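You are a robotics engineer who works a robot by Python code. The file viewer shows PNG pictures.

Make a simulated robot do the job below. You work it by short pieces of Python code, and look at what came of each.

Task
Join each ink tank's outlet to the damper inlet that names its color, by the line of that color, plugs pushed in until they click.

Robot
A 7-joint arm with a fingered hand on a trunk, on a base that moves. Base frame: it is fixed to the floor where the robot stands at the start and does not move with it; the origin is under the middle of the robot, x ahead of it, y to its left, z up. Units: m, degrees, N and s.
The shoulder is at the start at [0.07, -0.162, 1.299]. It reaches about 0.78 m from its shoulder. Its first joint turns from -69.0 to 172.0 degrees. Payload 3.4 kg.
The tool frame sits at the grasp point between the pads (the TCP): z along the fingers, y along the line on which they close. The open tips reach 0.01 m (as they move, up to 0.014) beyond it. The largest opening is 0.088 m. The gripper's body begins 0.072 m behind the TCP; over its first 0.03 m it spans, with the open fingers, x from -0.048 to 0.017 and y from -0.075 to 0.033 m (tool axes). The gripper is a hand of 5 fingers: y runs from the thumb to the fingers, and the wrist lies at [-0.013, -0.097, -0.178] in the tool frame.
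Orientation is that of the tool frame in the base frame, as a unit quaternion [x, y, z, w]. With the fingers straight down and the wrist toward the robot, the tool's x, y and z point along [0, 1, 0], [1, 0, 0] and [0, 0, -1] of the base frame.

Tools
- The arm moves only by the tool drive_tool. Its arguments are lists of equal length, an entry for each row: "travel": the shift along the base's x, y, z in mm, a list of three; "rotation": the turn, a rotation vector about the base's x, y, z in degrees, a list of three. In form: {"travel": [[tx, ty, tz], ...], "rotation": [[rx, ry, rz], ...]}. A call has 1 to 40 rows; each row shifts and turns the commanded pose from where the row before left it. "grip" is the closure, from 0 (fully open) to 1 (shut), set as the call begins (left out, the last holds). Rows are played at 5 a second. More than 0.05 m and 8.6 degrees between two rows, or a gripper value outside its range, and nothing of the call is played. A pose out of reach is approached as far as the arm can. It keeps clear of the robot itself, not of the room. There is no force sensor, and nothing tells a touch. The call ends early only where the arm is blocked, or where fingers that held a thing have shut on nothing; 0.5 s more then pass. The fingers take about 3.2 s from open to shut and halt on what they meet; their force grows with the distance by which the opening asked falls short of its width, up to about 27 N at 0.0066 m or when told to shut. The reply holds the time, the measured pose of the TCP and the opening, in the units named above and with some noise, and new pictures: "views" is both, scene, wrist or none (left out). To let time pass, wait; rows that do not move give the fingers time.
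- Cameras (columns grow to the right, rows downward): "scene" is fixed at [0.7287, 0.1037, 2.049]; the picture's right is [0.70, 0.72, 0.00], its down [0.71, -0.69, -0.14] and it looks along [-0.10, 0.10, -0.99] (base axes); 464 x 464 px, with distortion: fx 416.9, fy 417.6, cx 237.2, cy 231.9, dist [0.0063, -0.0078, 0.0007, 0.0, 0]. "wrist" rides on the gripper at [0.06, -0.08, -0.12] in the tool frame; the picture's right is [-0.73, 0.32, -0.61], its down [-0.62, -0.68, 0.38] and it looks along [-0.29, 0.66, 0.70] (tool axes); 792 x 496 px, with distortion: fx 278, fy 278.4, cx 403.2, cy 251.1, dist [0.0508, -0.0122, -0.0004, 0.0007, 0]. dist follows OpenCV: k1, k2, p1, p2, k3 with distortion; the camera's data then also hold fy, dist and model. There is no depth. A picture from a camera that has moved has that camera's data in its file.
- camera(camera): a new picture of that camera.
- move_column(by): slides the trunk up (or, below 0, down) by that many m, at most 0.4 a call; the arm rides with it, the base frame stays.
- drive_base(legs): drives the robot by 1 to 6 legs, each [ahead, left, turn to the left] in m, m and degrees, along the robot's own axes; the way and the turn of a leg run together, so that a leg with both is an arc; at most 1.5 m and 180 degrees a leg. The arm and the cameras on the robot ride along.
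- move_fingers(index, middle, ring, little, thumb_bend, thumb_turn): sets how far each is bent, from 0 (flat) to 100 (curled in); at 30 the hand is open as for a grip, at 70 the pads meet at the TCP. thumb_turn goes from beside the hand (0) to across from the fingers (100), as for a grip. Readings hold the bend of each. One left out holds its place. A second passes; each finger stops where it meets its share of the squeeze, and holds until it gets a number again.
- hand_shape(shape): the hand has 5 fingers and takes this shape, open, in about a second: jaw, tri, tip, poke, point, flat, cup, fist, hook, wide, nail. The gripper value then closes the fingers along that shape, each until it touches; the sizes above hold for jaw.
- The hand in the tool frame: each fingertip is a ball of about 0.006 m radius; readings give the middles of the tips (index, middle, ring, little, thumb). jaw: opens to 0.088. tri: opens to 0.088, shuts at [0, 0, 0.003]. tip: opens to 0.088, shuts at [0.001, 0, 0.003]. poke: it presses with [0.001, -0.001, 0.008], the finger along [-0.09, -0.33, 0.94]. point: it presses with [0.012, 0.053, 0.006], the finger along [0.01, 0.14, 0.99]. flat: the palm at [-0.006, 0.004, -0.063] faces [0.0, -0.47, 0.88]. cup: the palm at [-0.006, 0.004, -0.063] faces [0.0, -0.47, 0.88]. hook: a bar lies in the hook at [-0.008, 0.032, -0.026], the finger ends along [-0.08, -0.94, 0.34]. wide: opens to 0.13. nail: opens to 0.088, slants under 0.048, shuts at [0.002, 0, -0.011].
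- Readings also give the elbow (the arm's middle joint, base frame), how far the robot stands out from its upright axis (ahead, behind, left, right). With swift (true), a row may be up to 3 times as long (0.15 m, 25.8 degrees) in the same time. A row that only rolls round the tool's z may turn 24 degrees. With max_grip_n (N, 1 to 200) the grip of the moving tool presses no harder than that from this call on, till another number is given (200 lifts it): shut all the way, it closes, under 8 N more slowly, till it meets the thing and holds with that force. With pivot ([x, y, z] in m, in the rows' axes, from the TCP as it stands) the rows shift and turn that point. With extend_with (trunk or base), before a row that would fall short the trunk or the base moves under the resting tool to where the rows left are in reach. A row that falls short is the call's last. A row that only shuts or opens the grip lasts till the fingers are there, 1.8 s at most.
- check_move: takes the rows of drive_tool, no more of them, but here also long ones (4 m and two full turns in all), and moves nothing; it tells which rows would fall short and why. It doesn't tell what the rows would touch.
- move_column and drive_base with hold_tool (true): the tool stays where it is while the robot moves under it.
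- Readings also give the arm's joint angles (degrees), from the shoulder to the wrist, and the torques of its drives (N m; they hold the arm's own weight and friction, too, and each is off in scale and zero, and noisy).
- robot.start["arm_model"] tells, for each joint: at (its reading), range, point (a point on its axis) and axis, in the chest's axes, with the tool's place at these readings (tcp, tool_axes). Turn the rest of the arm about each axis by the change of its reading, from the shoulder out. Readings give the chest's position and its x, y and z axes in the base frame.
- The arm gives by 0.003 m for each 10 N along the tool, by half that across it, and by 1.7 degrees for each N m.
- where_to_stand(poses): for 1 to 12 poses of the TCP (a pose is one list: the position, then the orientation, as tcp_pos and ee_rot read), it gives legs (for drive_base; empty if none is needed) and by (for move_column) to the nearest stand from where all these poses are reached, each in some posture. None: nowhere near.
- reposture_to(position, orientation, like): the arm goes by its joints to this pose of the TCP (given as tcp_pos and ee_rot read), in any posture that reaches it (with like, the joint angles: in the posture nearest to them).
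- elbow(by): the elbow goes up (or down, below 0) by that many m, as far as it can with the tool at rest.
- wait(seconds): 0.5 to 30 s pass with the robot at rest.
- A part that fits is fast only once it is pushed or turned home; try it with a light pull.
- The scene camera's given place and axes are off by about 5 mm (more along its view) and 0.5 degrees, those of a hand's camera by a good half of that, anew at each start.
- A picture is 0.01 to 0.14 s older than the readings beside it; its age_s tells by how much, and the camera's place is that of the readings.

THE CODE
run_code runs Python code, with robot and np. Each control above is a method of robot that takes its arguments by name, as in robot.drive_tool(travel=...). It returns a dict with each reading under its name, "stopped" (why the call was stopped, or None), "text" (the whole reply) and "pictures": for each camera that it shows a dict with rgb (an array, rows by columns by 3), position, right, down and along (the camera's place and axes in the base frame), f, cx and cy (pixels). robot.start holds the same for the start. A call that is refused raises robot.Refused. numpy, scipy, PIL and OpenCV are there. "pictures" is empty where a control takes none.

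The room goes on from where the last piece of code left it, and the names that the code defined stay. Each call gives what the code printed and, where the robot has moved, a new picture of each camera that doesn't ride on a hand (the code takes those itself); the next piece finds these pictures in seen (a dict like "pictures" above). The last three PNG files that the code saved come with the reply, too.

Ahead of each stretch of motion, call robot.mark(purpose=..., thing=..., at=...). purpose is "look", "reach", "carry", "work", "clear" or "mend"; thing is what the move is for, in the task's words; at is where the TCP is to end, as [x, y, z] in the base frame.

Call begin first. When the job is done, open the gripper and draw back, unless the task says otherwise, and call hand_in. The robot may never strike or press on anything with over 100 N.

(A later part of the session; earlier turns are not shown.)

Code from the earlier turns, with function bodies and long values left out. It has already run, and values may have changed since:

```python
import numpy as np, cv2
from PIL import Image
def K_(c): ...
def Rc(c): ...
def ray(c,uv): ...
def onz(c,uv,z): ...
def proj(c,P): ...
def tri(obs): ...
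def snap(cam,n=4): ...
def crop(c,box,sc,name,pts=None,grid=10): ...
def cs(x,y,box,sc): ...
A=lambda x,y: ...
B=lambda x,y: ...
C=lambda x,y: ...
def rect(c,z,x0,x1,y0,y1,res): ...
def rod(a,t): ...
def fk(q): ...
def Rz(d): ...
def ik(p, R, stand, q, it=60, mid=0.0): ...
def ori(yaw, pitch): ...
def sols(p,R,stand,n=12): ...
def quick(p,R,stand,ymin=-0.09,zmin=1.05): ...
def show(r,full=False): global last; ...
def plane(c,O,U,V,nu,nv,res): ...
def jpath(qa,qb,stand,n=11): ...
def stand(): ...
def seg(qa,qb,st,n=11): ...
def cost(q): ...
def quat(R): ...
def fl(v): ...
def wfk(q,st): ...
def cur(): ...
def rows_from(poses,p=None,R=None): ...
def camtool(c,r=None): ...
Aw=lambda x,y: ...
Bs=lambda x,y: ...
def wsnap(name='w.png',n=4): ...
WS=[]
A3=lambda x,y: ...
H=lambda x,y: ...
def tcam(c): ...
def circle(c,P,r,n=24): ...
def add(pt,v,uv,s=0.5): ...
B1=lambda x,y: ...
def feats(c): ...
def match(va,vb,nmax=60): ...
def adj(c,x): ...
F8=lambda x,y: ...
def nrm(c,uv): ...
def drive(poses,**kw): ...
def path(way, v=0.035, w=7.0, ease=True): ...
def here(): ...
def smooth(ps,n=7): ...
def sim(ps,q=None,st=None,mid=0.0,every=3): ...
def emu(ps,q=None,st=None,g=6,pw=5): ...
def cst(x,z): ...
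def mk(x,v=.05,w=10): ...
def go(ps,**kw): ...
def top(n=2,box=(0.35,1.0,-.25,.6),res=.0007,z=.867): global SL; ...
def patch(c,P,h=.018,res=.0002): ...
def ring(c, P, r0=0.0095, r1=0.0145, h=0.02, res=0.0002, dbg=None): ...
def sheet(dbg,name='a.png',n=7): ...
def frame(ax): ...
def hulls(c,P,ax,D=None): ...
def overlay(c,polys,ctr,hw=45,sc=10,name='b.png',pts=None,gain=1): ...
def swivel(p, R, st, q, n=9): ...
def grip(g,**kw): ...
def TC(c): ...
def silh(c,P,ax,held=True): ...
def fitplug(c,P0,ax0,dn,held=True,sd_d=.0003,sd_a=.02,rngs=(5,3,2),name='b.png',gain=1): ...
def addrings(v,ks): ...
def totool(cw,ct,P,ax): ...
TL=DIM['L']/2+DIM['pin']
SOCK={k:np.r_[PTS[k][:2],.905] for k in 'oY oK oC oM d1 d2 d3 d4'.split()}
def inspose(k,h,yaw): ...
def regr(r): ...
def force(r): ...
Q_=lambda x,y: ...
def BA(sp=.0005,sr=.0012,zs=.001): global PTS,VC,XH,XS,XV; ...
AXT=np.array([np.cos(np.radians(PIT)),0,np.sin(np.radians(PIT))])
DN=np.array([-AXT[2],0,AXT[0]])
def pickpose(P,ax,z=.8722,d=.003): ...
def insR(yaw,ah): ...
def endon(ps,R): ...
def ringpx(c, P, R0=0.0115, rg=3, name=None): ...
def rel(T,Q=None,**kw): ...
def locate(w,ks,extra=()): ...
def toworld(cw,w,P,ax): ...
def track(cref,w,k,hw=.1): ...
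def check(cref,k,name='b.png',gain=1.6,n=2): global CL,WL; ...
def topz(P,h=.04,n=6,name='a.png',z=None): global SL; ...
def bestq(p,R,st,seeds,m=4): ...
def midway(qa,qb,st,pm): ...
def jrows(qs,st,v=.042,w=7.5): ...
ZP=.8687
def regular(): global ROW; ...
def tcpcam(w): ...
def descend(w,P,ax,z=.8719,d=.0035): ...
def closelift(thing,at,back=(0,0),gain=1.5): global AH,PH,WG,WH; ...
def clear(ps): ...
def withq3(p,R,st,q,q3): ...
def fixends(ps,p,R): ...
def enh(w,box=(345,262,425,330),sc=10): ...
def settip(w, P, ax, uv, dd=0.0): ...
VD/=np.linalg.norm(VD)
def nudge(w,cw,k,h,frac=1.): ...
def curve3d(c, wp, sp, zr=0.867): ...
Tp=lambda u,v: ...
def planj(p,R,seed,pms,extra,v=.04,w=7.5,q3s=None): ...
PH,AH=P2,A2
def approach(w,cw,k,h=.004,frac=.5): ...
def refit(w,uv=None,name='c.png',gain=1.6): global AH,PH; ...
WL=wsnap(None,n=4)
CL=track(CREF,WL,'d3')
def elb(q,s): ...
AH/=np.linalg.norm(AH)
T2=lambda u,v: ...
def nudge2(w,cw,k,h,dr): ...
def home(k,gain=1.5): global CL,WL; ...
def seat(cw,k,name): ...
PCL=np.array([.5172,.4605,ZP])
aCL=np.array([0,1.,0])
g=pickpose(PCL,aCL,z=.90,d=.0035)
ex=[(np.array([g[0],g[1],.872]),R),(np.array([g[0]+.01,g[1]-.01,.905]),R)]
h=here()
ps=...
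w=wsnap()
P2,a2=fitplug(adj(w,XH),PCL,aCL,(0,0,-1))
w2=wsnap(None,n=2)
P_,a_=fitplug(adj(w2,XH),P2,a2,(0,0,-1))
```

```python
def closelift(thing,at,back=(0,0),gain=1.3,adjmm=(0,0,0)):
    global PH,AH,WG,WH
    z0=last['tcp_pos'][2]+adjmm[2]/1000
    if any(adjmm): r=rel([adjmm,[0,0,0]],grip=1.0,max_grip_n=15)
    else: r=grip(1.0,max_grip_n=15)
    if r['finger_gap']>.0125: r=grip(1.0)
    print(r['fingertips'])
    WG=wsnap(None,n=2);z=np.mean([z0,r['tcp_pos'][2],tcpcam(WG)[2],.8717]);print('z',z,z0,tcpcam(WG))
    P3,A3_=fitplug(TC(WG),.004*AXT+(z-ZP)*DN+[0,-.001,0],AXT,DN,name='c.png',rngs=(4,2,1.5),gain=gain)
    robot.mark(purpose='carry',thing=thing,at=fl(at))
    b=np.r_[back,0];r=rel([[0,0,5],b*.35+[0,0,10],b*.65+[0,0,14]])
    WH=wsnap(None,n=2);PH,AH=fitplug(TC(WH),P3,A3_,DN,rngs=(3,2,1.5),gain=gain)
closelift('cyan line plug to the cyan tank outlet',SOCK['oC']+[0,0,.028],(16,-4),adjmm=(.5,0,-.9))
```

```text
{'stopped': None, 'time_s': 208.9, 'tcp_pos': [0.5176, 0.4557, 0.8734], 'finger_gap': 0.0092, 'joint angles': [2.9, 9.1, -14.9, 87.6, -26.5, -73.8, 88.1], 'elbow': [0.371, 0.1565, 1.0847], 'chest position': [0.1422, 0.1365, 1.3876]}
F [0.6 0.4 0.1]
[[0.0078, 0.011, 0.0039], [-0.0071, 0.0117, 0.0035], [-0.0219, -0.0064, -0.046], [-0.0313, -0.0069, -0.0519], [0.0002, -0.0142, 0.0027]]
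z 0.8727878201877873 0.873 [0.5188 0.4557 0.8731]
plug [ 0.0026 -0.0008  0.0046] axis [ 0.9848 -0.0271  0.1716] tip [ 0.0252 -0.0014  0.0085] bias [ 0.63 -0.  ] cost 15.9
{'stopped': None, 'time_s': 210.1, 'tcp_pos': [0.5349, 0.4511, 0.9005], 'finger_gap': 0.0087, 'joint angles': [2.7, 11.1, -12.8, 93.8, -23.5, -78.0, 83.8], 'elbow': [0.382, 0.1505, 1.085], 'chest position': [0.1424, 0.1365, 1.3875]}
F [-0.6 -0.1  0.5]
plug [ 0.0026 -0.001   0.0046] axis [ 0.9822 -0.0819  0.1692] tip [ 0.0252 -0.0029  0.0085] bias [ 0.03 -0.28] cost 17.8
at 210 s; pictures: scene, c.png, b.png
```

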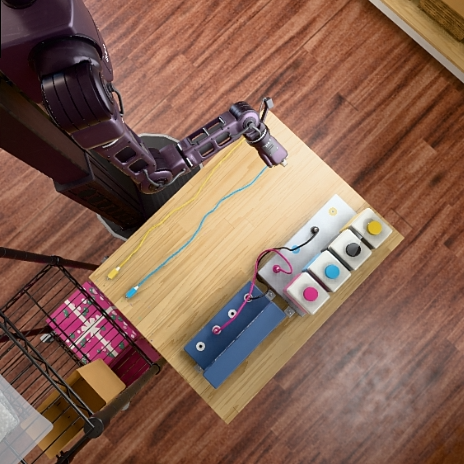

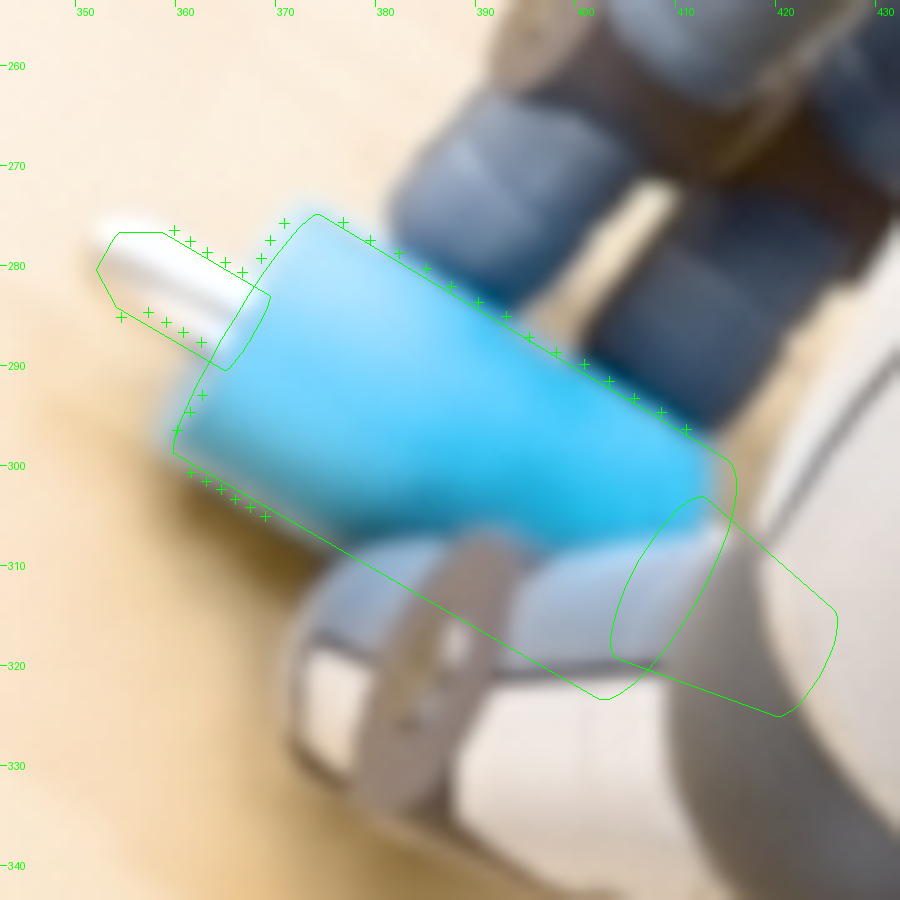

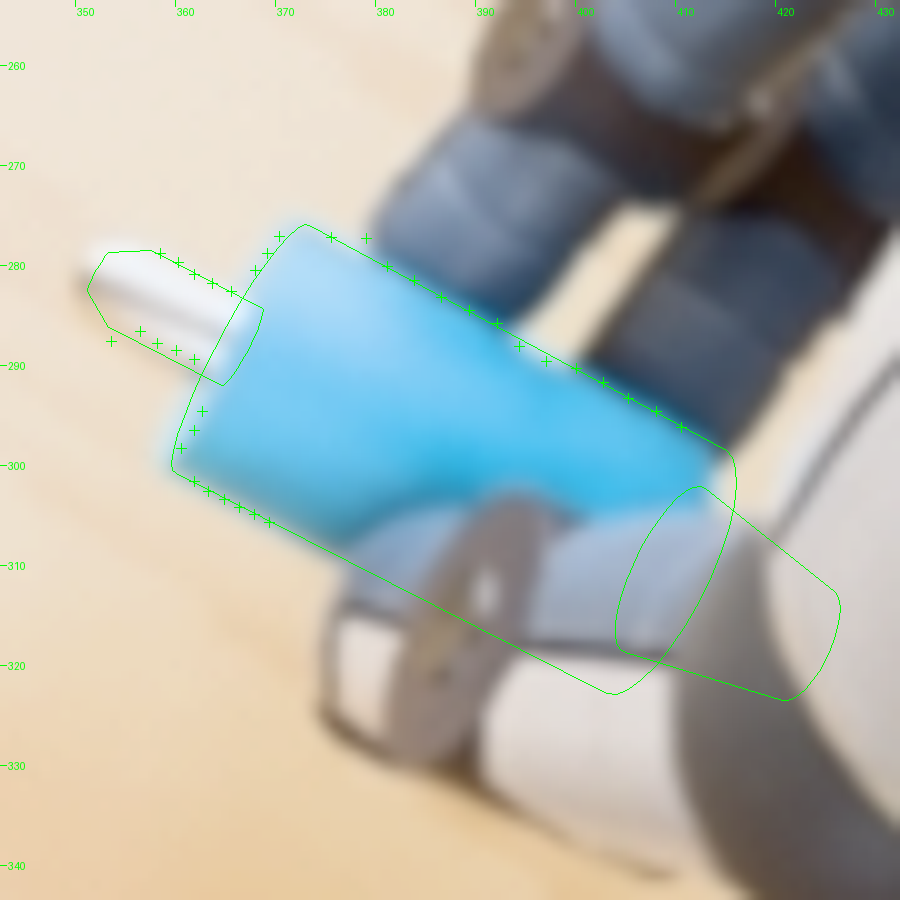

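```python
AH=AH*[1,0,1];AH/=np.linalg.norm(AH)
p,R=inspose('oC',.036,68);p=p+[-.005,.006,0];h=here()
ps=endon(path([h,(.595,.432,.922,20,-6),(.695,.355,.96,50,-50),(*p,68,-80)],v=.03,w=6.5),R)
t=robot.check_move(**rows_from(ps+[inspose('oC',-.02,68)]))['text'];print(len(ps),t)
if 'every row' in t:
    r=go(ps);W=wsnap();top();overlay(TC(W),hulls(TC(W),PH,AH),proj(TC(W),PH),45,10,'c.png',gain=1.3);print(r['fingertips'])
```

```text
20 every row is in reach
fingertips at the last pose, as now bent (base frame): [[0.764, 0.31, 0.904], [0.766, 0.31, 0.92], [0.712, 0.314, 0.942], [0.708, 0.314, 0.952], [0.755, 0.289, 0.912]]
{'stopped': None, 'time_s': 214.5, 'tcp_pos': [0.7528, 0.3071, 0.9671], 'finger_gap': 0.0083, 'joint angles': [-7.7, 26.6, -2.8, 81.6, -67.2, -48.3, 21.2], 'elbow': [0.4358, 0.069, 1.1104], 'chest position': [0.1428, 0.135, 1.3864]}
[[0.0069, 0.0102, 0.004], [-0.0078, 0.01, 0.0023], [-0.0211, -0.0042, -0.0555], [-0.0305, -0.0045, -0.0594], [0.001, -0.0127, 0.0019]]
at 215 s; pictures: scene, w.png, a.png, c.png
```

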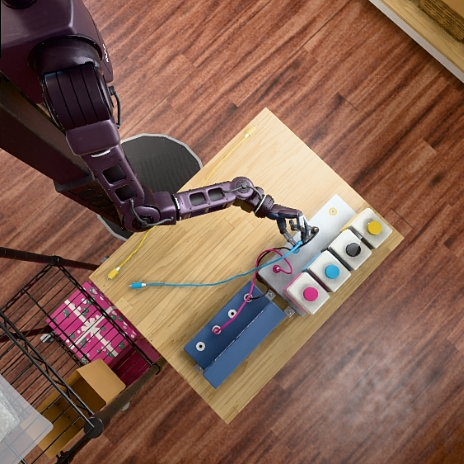

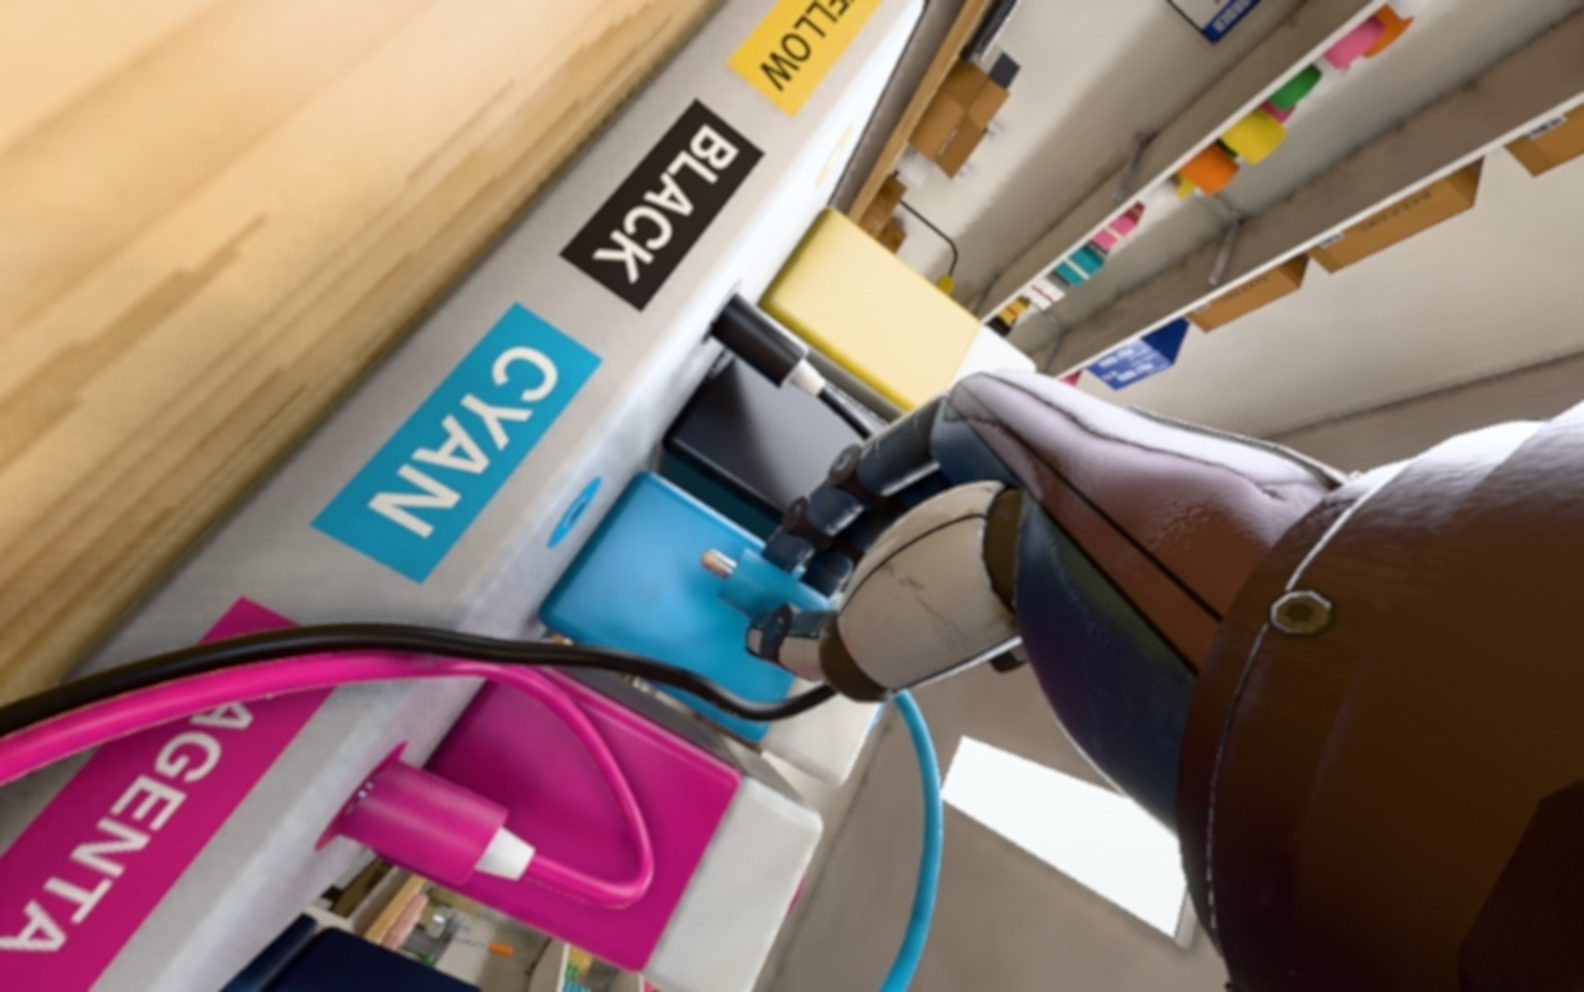

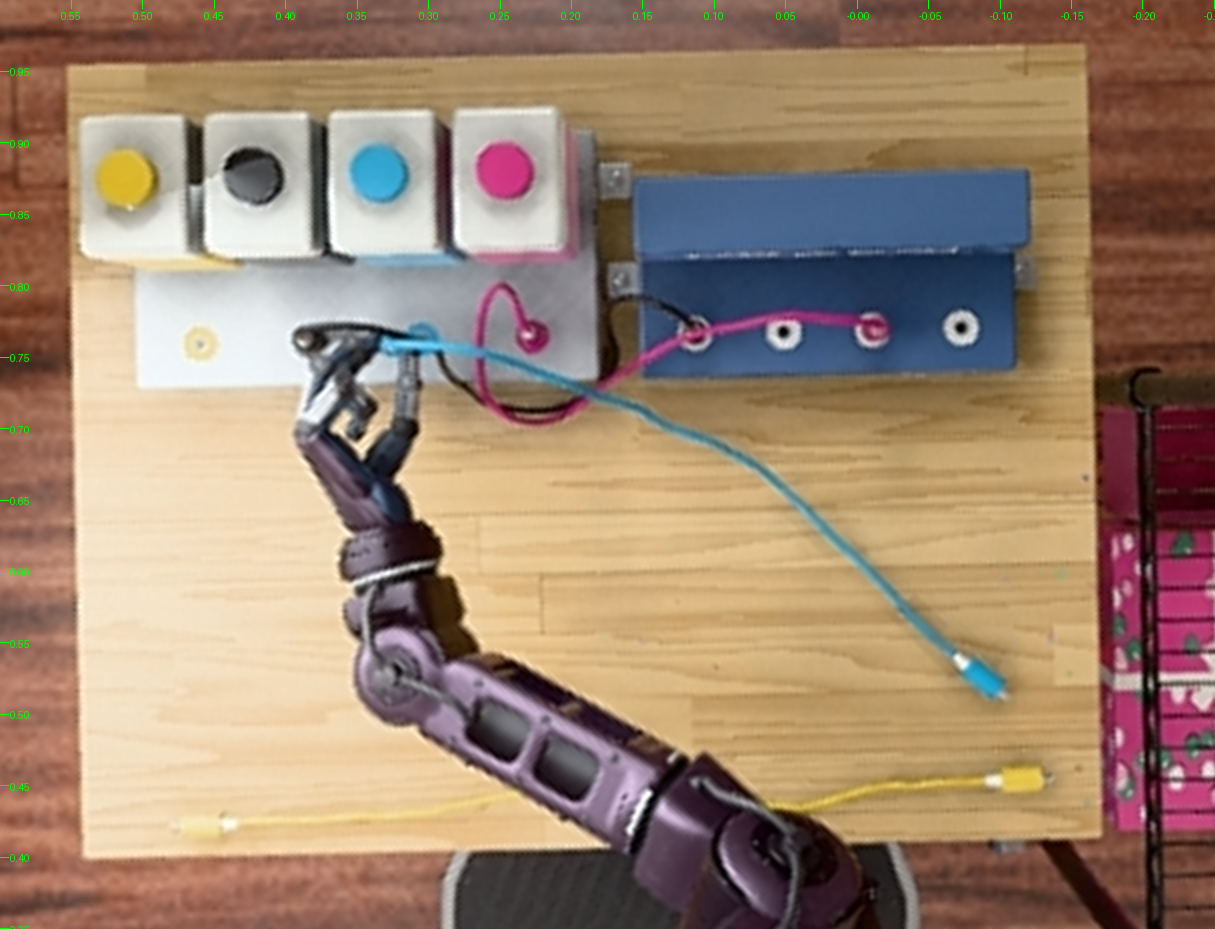

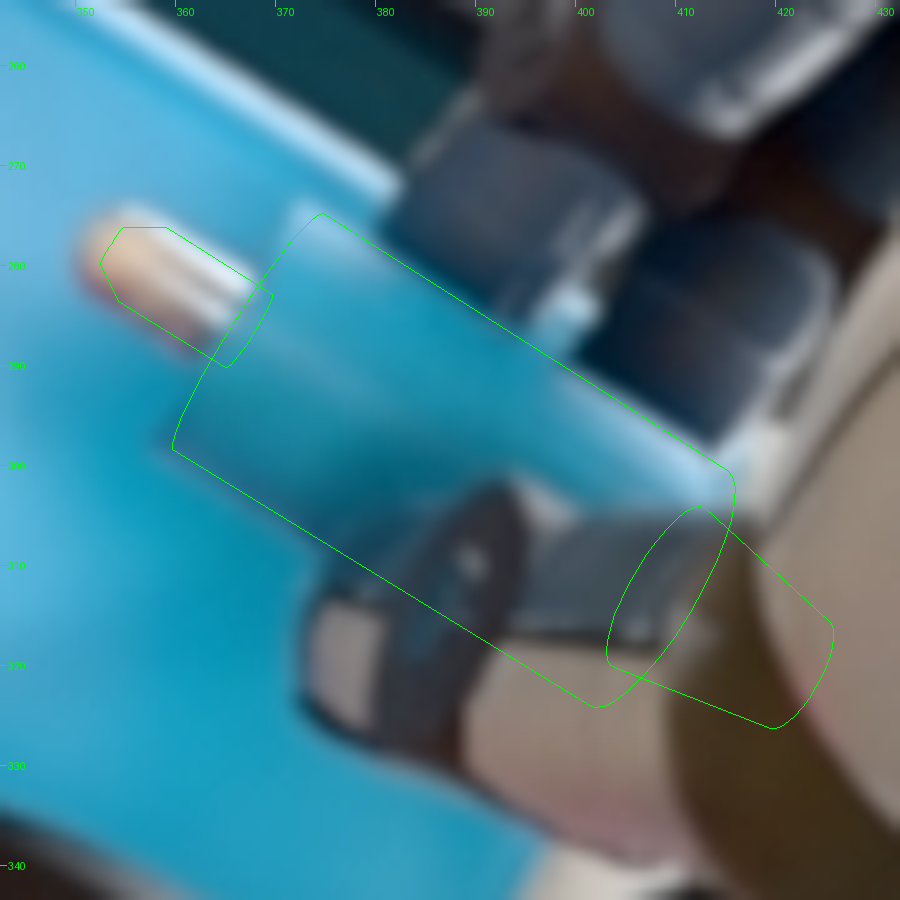

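```python
W=wsnap(None,10);PH=PH+.0008*AH;refit(W,(353.8,279.2))
cw=locate(W,['oC','oY']);CREF=cw
ims=[seat(cw,'oM',None),seat(cw,'oK',None),seat(cw,'oC',None)]
Image.fromarray(np.hstack([np.array(i) for i in ims])).save('b.png');print(cw['position'])
for i,c in enumerate(WS):
    if c['r']['time_s']>60:
        cc=adj(c,XH)
        for k in ('oK','d1','d3'):
            u=proj(cc,SOCK[k]);u=np.ravel(u);d=np.linalg.norm(cc['position']-SOCK[k])
            if 0<u[0]<792 and 0<u[1]<496 and d<.19 and .908<cc['position'][2]: print(i,c['r']['time_s'],k,u.round(0),d.round(3),cc['position'][2].round(3))
```

```text
plug [ 0.003  -0.001   0.0046] axis [ 0.9854 -0.0065  0.17  ] tip [ 0.0257 -0.0012  0.0086] bias [0.44 0.76] cost 6.3
pose corr [-0.59 -0.31 -0.59 -5.06  1.62  9.25] res [ 1.4  1.2 -2.  -1.6]
[0.6005 0.2793 0.9302]
15 84.4 d1 [144. 454.] 0.189 0.928
21 105.5 oK [285. 234.] 0.158 0.935
34 137.0 d1 [283. 239.] 0.158 0.932
35 137.0 d1 [283. 239.] 0.158 0.932
45 154.5 d3 [373. 122.] 0.177 1.002
47 161.4 d3 [293. 238.] 0.156 0.932
78 214.5 oK [359. 156.] 0.186 0.931
79 214.5 oK [359. 156.] 0.186 0.931
at 215 s; pictures: c.png, b.png
```

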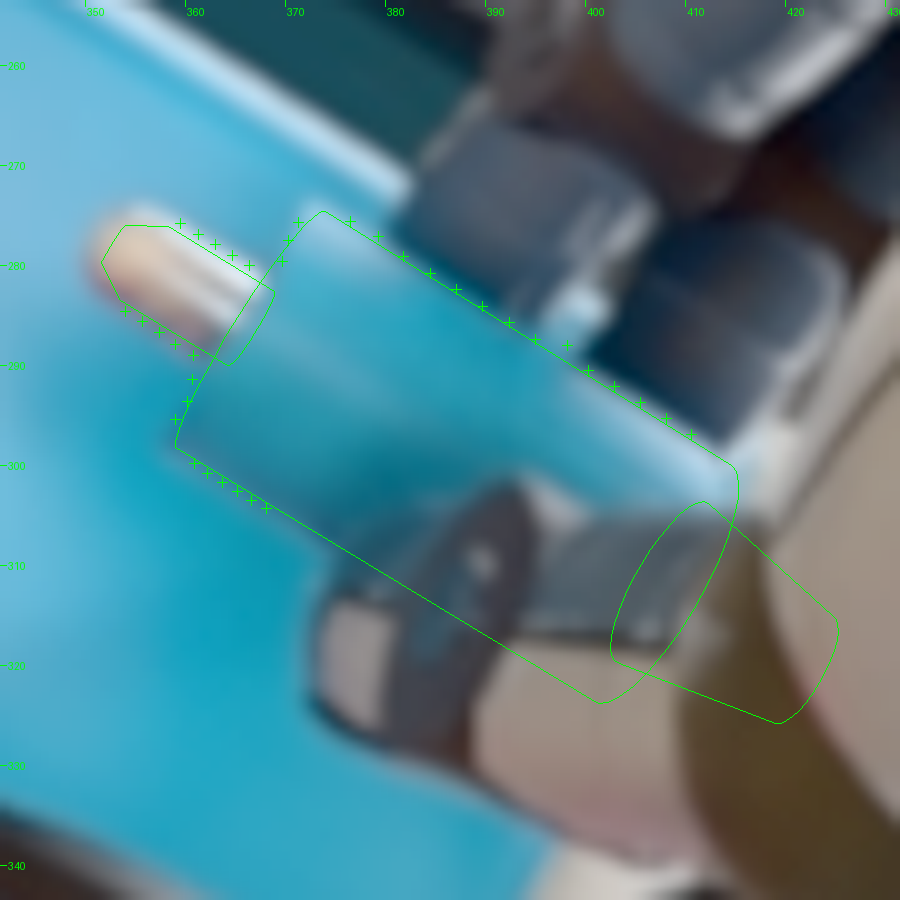

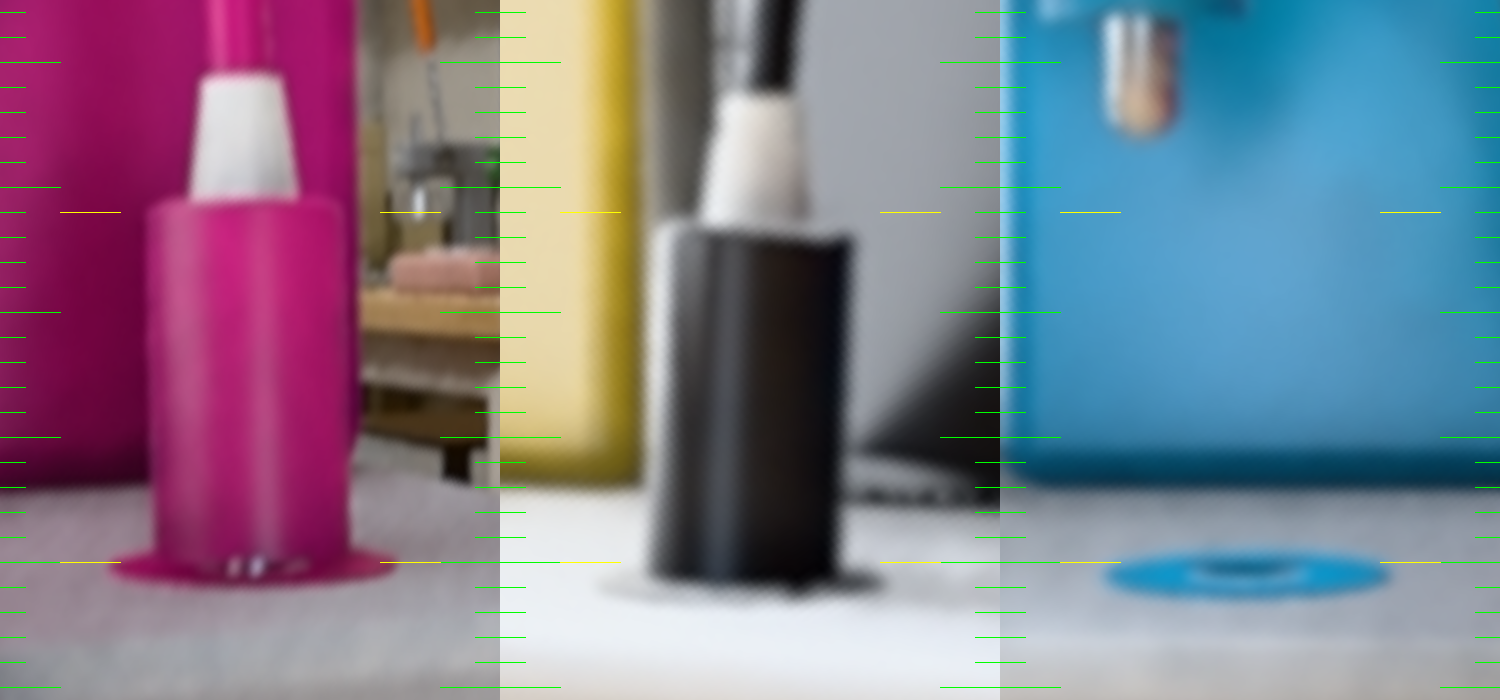

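```python
cw=locate(W,['oC']);CREF=cw
PH=PH-.0004*VD/np.linalg.norm(VD)*np.sign(VD[2]);print(PH,VD)
r=approach(W,cw,'oC',h=.003,frac=.4);e=check(CREF,'oC')
top(4,box=(.66,.86,.12,.44),res=.0003,z=.93)
```

```text
pose corr [-0.23  0.11 -0.1   0.11  0.26  0.04] res [-0.  0.]
[ 0.0032 -0.0012  0.0043] [-0.3468  0.5171  0.7826]
move [  5.9454  -7.172  -32.8202] [ 0. -0.  0.] cam at home 0.8799645194899636
{'stopped': None, 'time_s': 215.9, 'tcp_pos': [0.7588, 0.3008, 0.9353], 'finger_gap': 0.0083, 'joint angles': [-5.0, 26.0, -4.9, 71.2, -74.8, -46.9, 31.7], 'elbow': [0.4407, 0.0815, 1.1091], 'chest position': [0.1428, 0.1352, 1.3864]}
F [-0.5 -0.2  0.1]
track n 50 corr [ 0.58 -0.11  0.4   1.06  0.23 -0.38] med res 0.03
tip-socket mm [0.61 0.34 4.75] [ 0.0021 -0.0048 -1.    ]
at 216 s; pictures: scene, b.png, a.png
```

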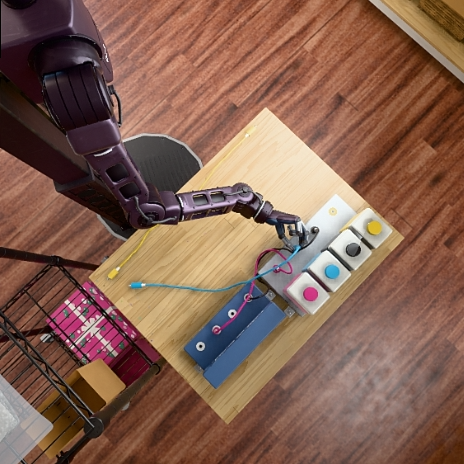

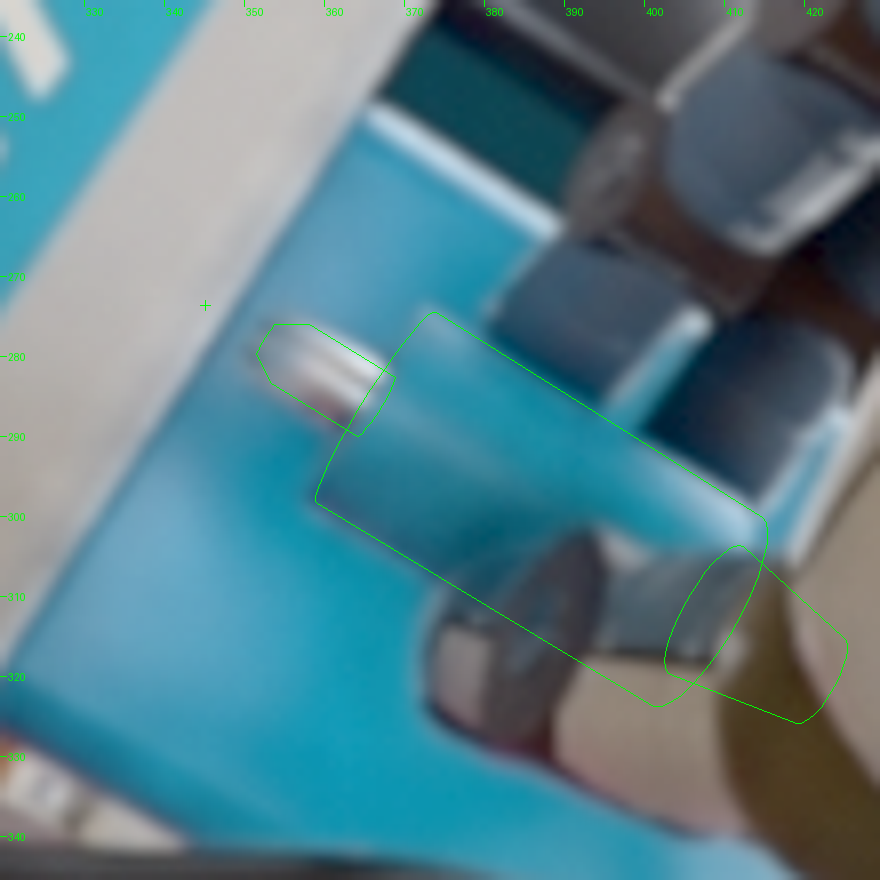

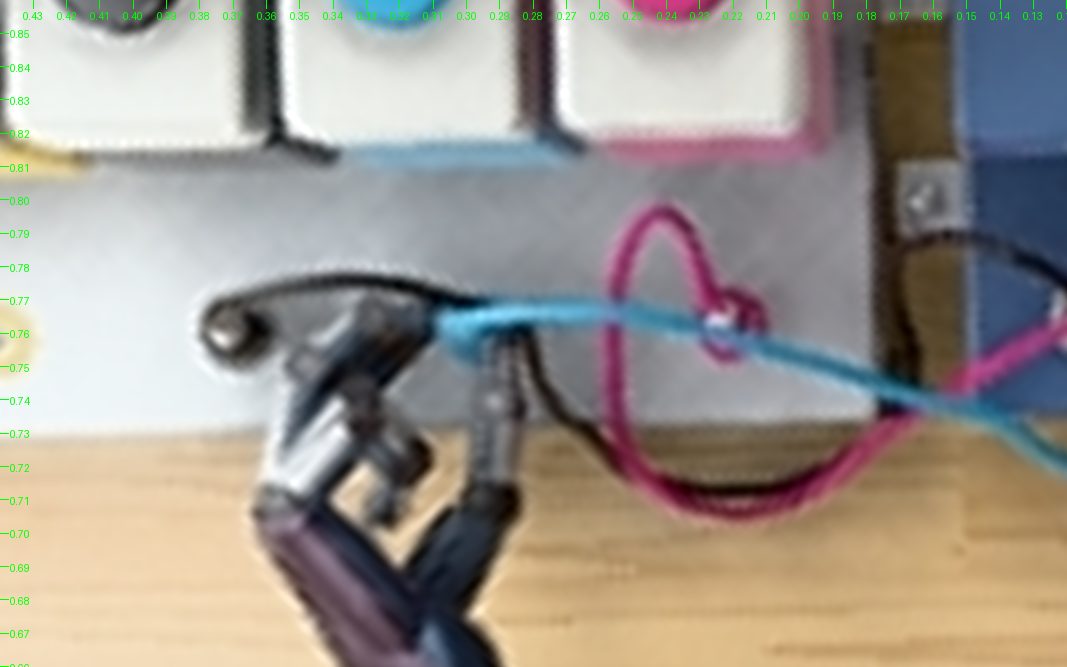

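```python
robot.mark(purpose='work',thing='cyan line plug into the cyan tank outlet',at=fl(np.array(last['tcp_pos'])+[0,0,-.017]))
r=rel([[-.5,-.3,-3.5],[0,0,-3.5],[0,0,-3]]);e=check(CREF,'oC');print(r['fingertips'])
```

```text
{'stopped': None, 'time_s': 216.9, 'tcp_pos': [0.7583, 0.3019, 0.9282], 'finger_gap': 0.0084, 'joint angles': [-3.9, 25.8, -5.8, 68.1, -77.2, -46.9, 35.0], 'elbow': [0.4379, 0.0881, 1.1084], 'chest position': [0.1409, 0.1354, 1.3879]}
F [-0.2  2.8  8.2]
track n 52 corr [ 0.49 -0.24  0.49  1.54 -0.07 -2.  ] med res 0.04
tip-socket mm [ 0.71  1.29 -2.75] [ 0.0074 -0.0037 -1.    ]
[[0.0067, 0.0088, 0.0037], [-0.0081, 0.0121, 0.0036], [-0.0211, -0.0042, -0.0555], [-0.0305, -0.0045, -0.0594], [-0.0032, -0.0116, 0.0023]]
at 217 s; pictures: scene, b.png
```

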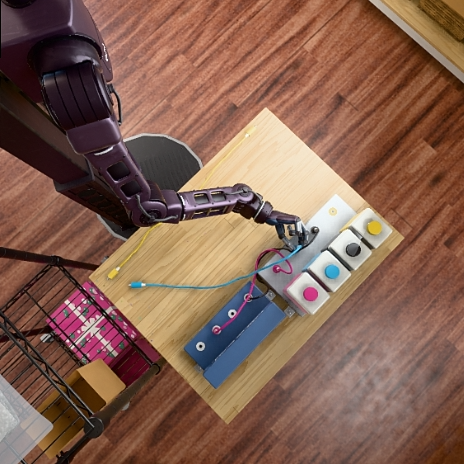

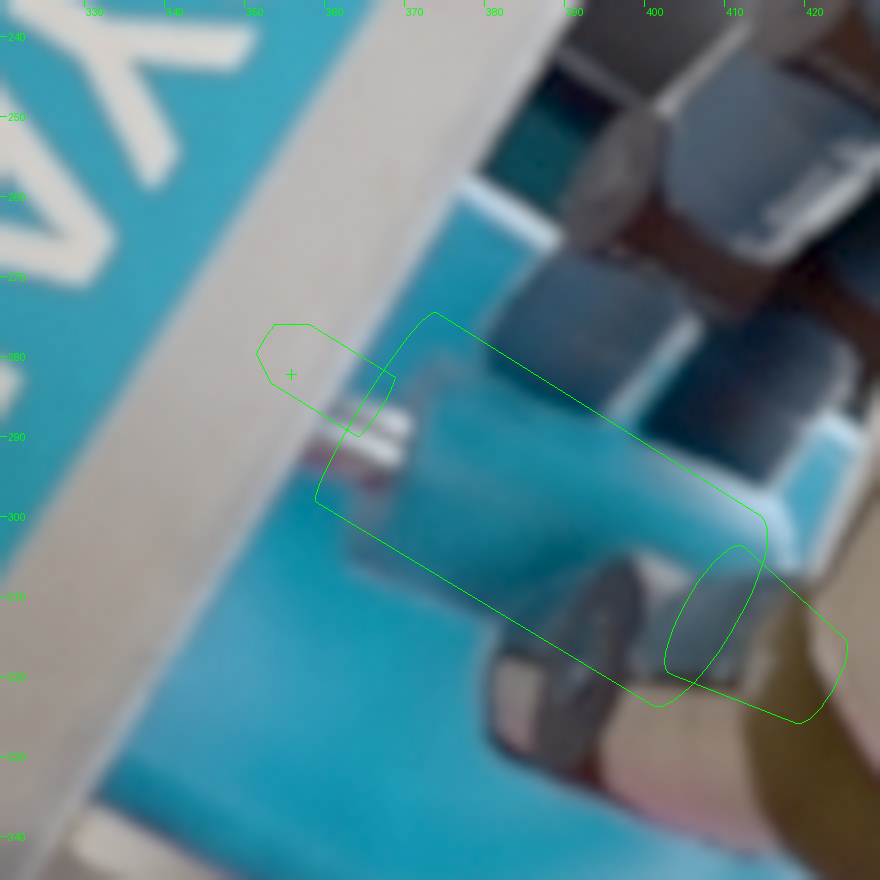

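```python
PH0,AH0=PH.copy(),AH.copy();PH=PH-.002*AH
refit(WL,(357.5,287));Pw,aw=toworld(CL,WL,PH,AH);print((Pw+TL*aw-SOCK['oC'])*1000,aw)
SL=adj(snap('scene',12),XS);overlay(SL,hulls(SL,Pw,aw),proj(SL,Pw),14,30,'a.png',pts=proj(SL,np.array([Pw-.025*aw,SOCK['oC']])),gain=1.3)
rect(SL,.94,.735,.79,.27,.335,.00007).save('b.png')
```

```text
plug [ 0.0006 -0.0014  0.0039] axis [ 0.9674 -0.1908  0.1666] tip [ 0.0229 -0.0058  0.0077] bias [0.05 0.6 ] cost 10.0
[-0.9539 -2.7679  0.2395] [-0.0615 -0.1748 -0.9827]
at 217 s; pictures: c.png, a.png, b.png
```

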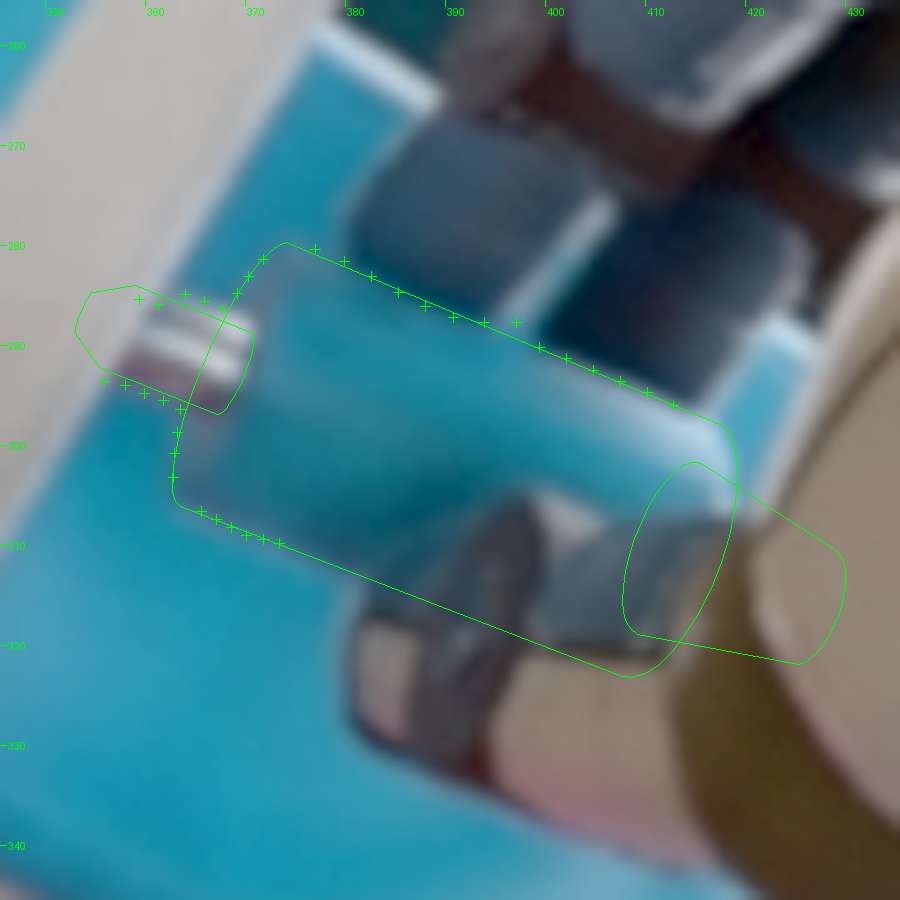

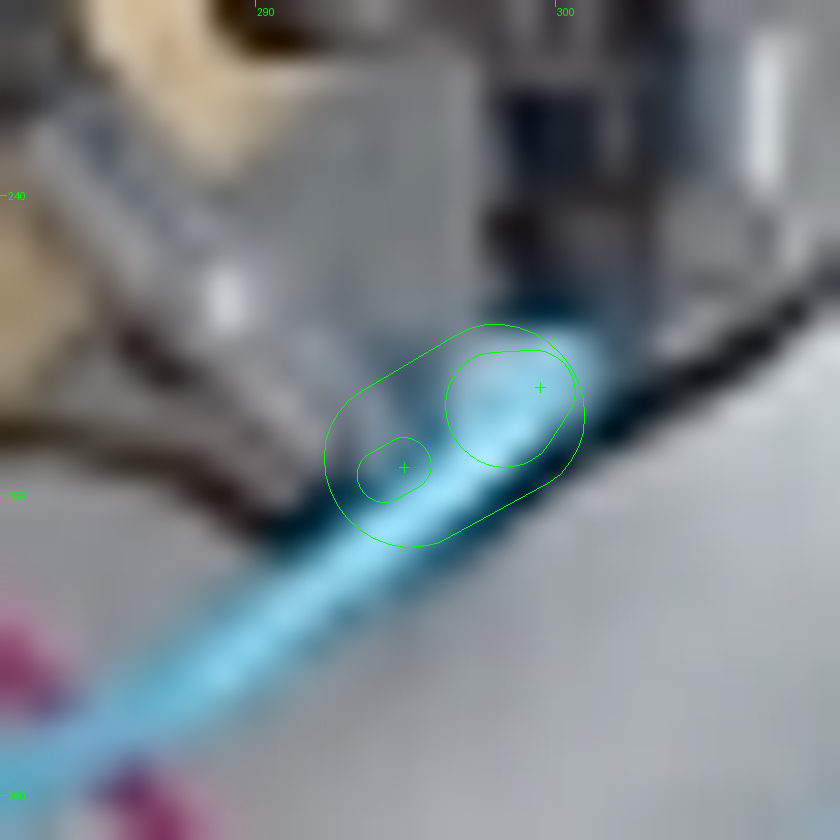

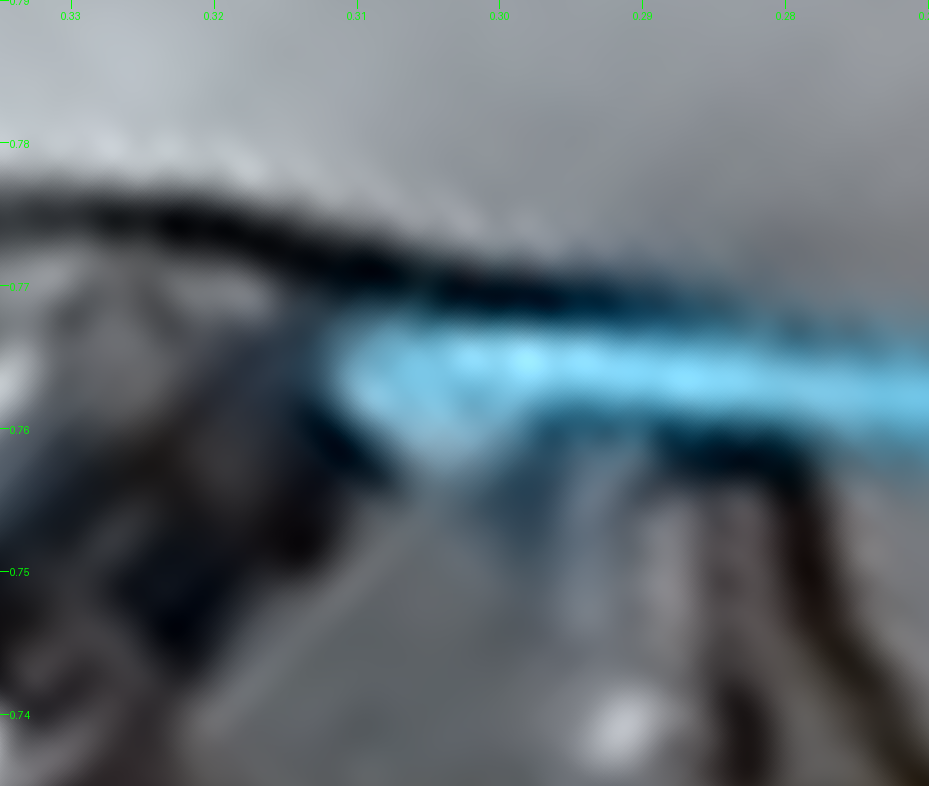

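```python
robot.mark(purpose='mend',thing='cyan line plug, off the rim and over the outlet again',at=fl(np.array(last['tcp_pos'])+[-.001,0,.005]))
r=rel([[0,0,4.5],[-1.0,0,3]]);print(r['fingertips'])
WL=wsnap(None,4);CL=track(CREF,WL,'oC');overlay(TC(WL),hulls(TC(WL),PH0,AH0),proj(TC(WL),PH0),45,10,'c.png',gain=1.4,pts=proj(CL,SOCK['oC']))
```

```text
{'stopped': None, 'time_s': 217.8, 'tcp_pos': [0.7581, 0.2999, 0.9339], 'finger_gap': 0.0074, 'joint angles': [-5.1, 25.9, -5.1, 70.9, -75.2, -47.0, 32.2], 'elbow': [0.4409, 0.0819, 1.1071], 'chest position': [0.1424, 0.1359, 1.3872]}
F [-0.   0.2 -0.2]
[[0.0067, 0.0081, 0.0037], [-0.0073, 0.0103, 0.0026], [-0.0211, -0.0042, -0.0555], [-0.0305, -0.0045, -0.0594], [-0.0004, -0.0122, 0.0026]]
track n 52 corr [ 0.12 -0.76  0.66  0.38 -0.07 -1.09] med res 0.03
at 218 s; pictures: scene, c.png
```

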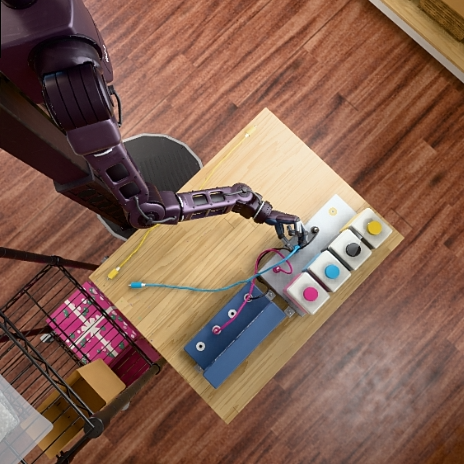

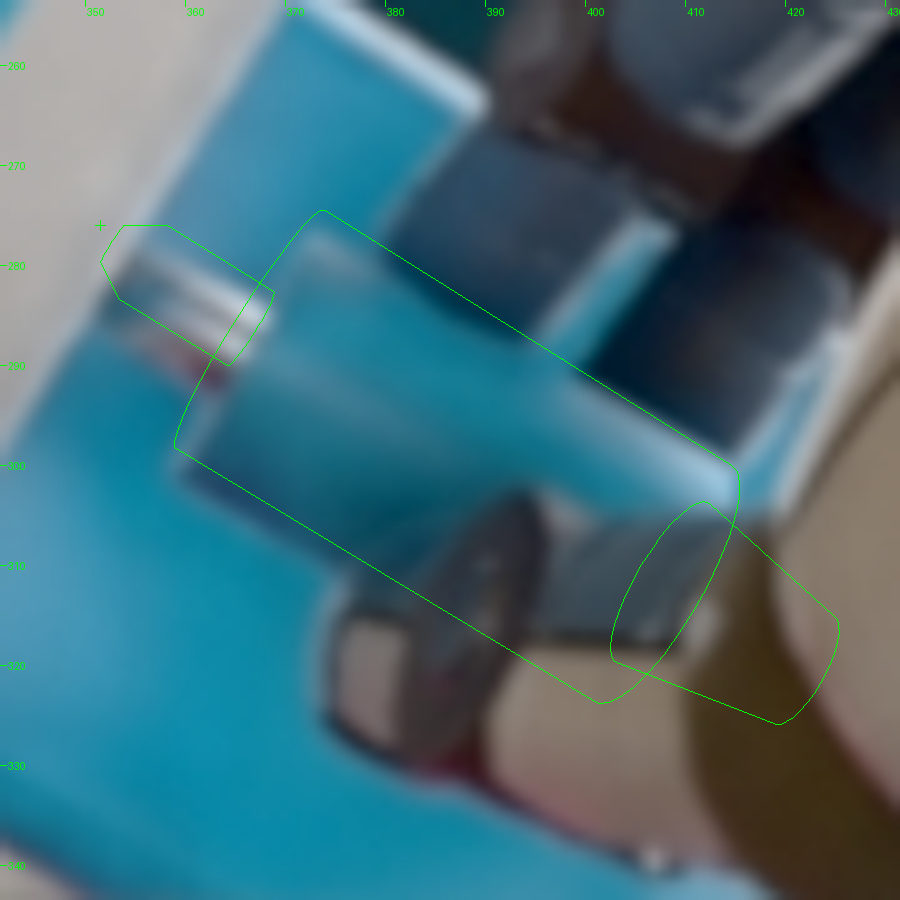

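```python
PH,AH=PH0.copy(),AH0.copy();PH=PH+.0015*VD
refit(WL,(354,283.5));
T,Q=nudge2(WL,CL,'oC',.0008,[3.8,.1,0]);r=rel(T,Q);e=check(CREF,'oC')
```

```text
plug [ 0.0012 -0.0012  0.0053] axis [ 0.9829 -0.0713  0.1699] tip [ 0.0238 -0.0028  0.0092] bias [0.15 0.75] cost 18.1
move [ 0.006   0.7156 -1.8672] [3.8 0.1 0. ] [-0.0271  0.0006 -0.9996] cam at home 0.8762101949416446
{'stopped': None, 'time_s': 218.6, 'tcp_pos': [0.7577, 0.3006, 0.9319], 'finger_gap': 0.0074, 'joint angles': [-4.9, 25.9, -5.3, 69.7, -77.7, -46.9, 38.4], 'elbow': [0.4389, 0.0835, 1.1077], 'chest position': [0.1426, 0.1359, 1.3873]}
F [-2.  -0.2  0.6]
track n 52 corr [ 1.13 -0.   -0.67  0.5  -0.4  -0.65] med res 0.03
tip-socket mm [0.1  0.39 1.85] [-0.0224  0.0021 -0.9997]
at 219 s; pictures: scene, c.png, b.png
```

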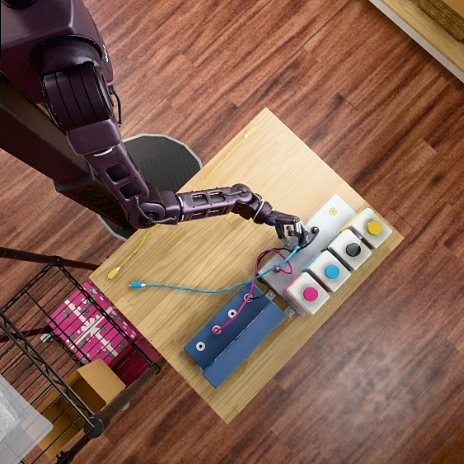

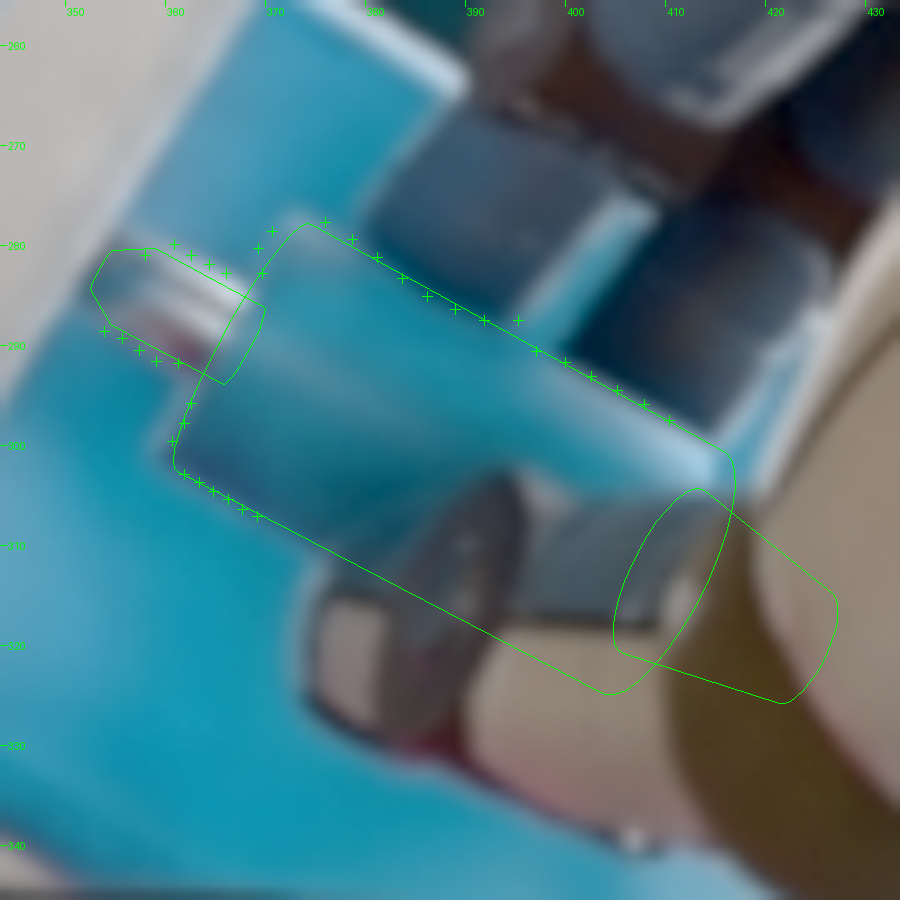

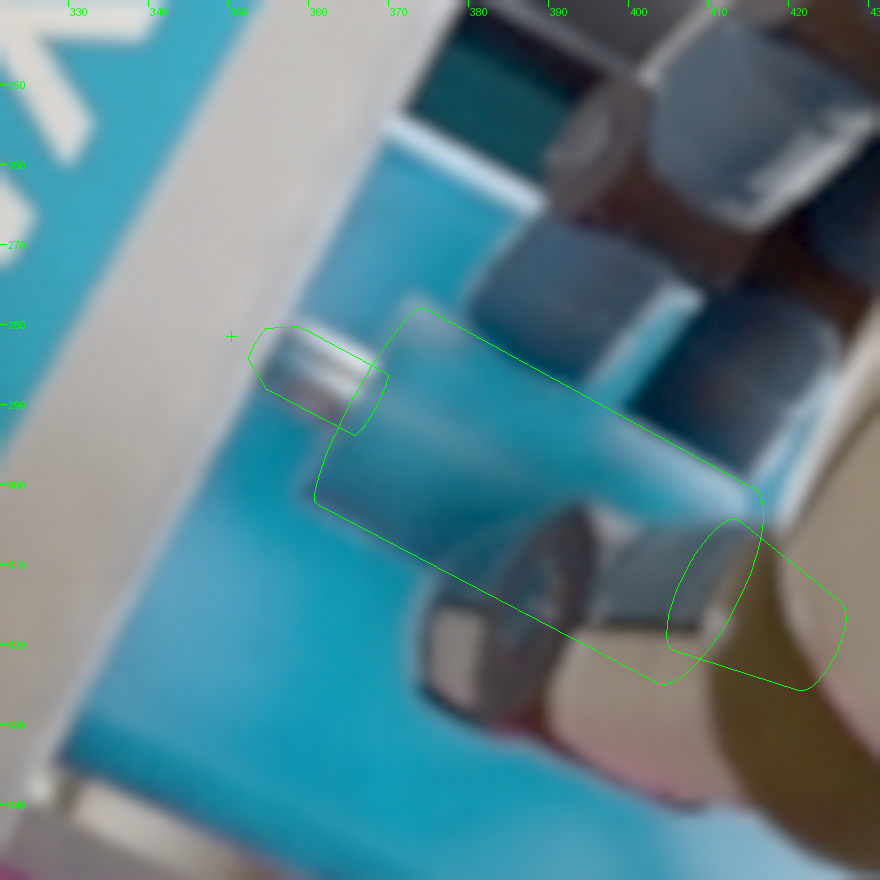

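```python
robot.mark(purpose='work',thing='cyan line plug into the cyan tank outlet',at=fl(np.array(last['tcp_pos'])+[0,0,-.014]))
r=rel([[-.3,-.1,-2.4],[0,0,-2.2]]);e=check(CREF,'oC');print(r['fingertips'])
```

```text
{'stopped': None, 'time_s': 219.5, 'tcp_pos': [0.7584, 0.3016, 0.9304], 'finger_gap': 0.0075, 'joint angles': [-4.4, 25.8, -5.7, 68.4, -78.8, -47.1, 39.7], 'elbow': [0.4405, 0.0882, 1.106], 'chest position': [0.1404, 0.1348, 1.387]}
F [-1.1  1.   8.1]
track n 51 corr [ 0.11  1.    0.46  1.25 -0.02 -0.93] med res 0.03
tip-socket mm [-0.21  0.45 -0.3 ] [-0.0178  0.0019 -0.9998]
[[0.0067, 0.0081, 0.0037], [-0.0073, 0.0103, 0.0026], [-0.0211, -0.0042, -0.0555], [-0.0305, -0.0045, -0.0594], [-0.0008, -0.0117, 0.0033]]
at 220 s; pictures: scene, b.png
```

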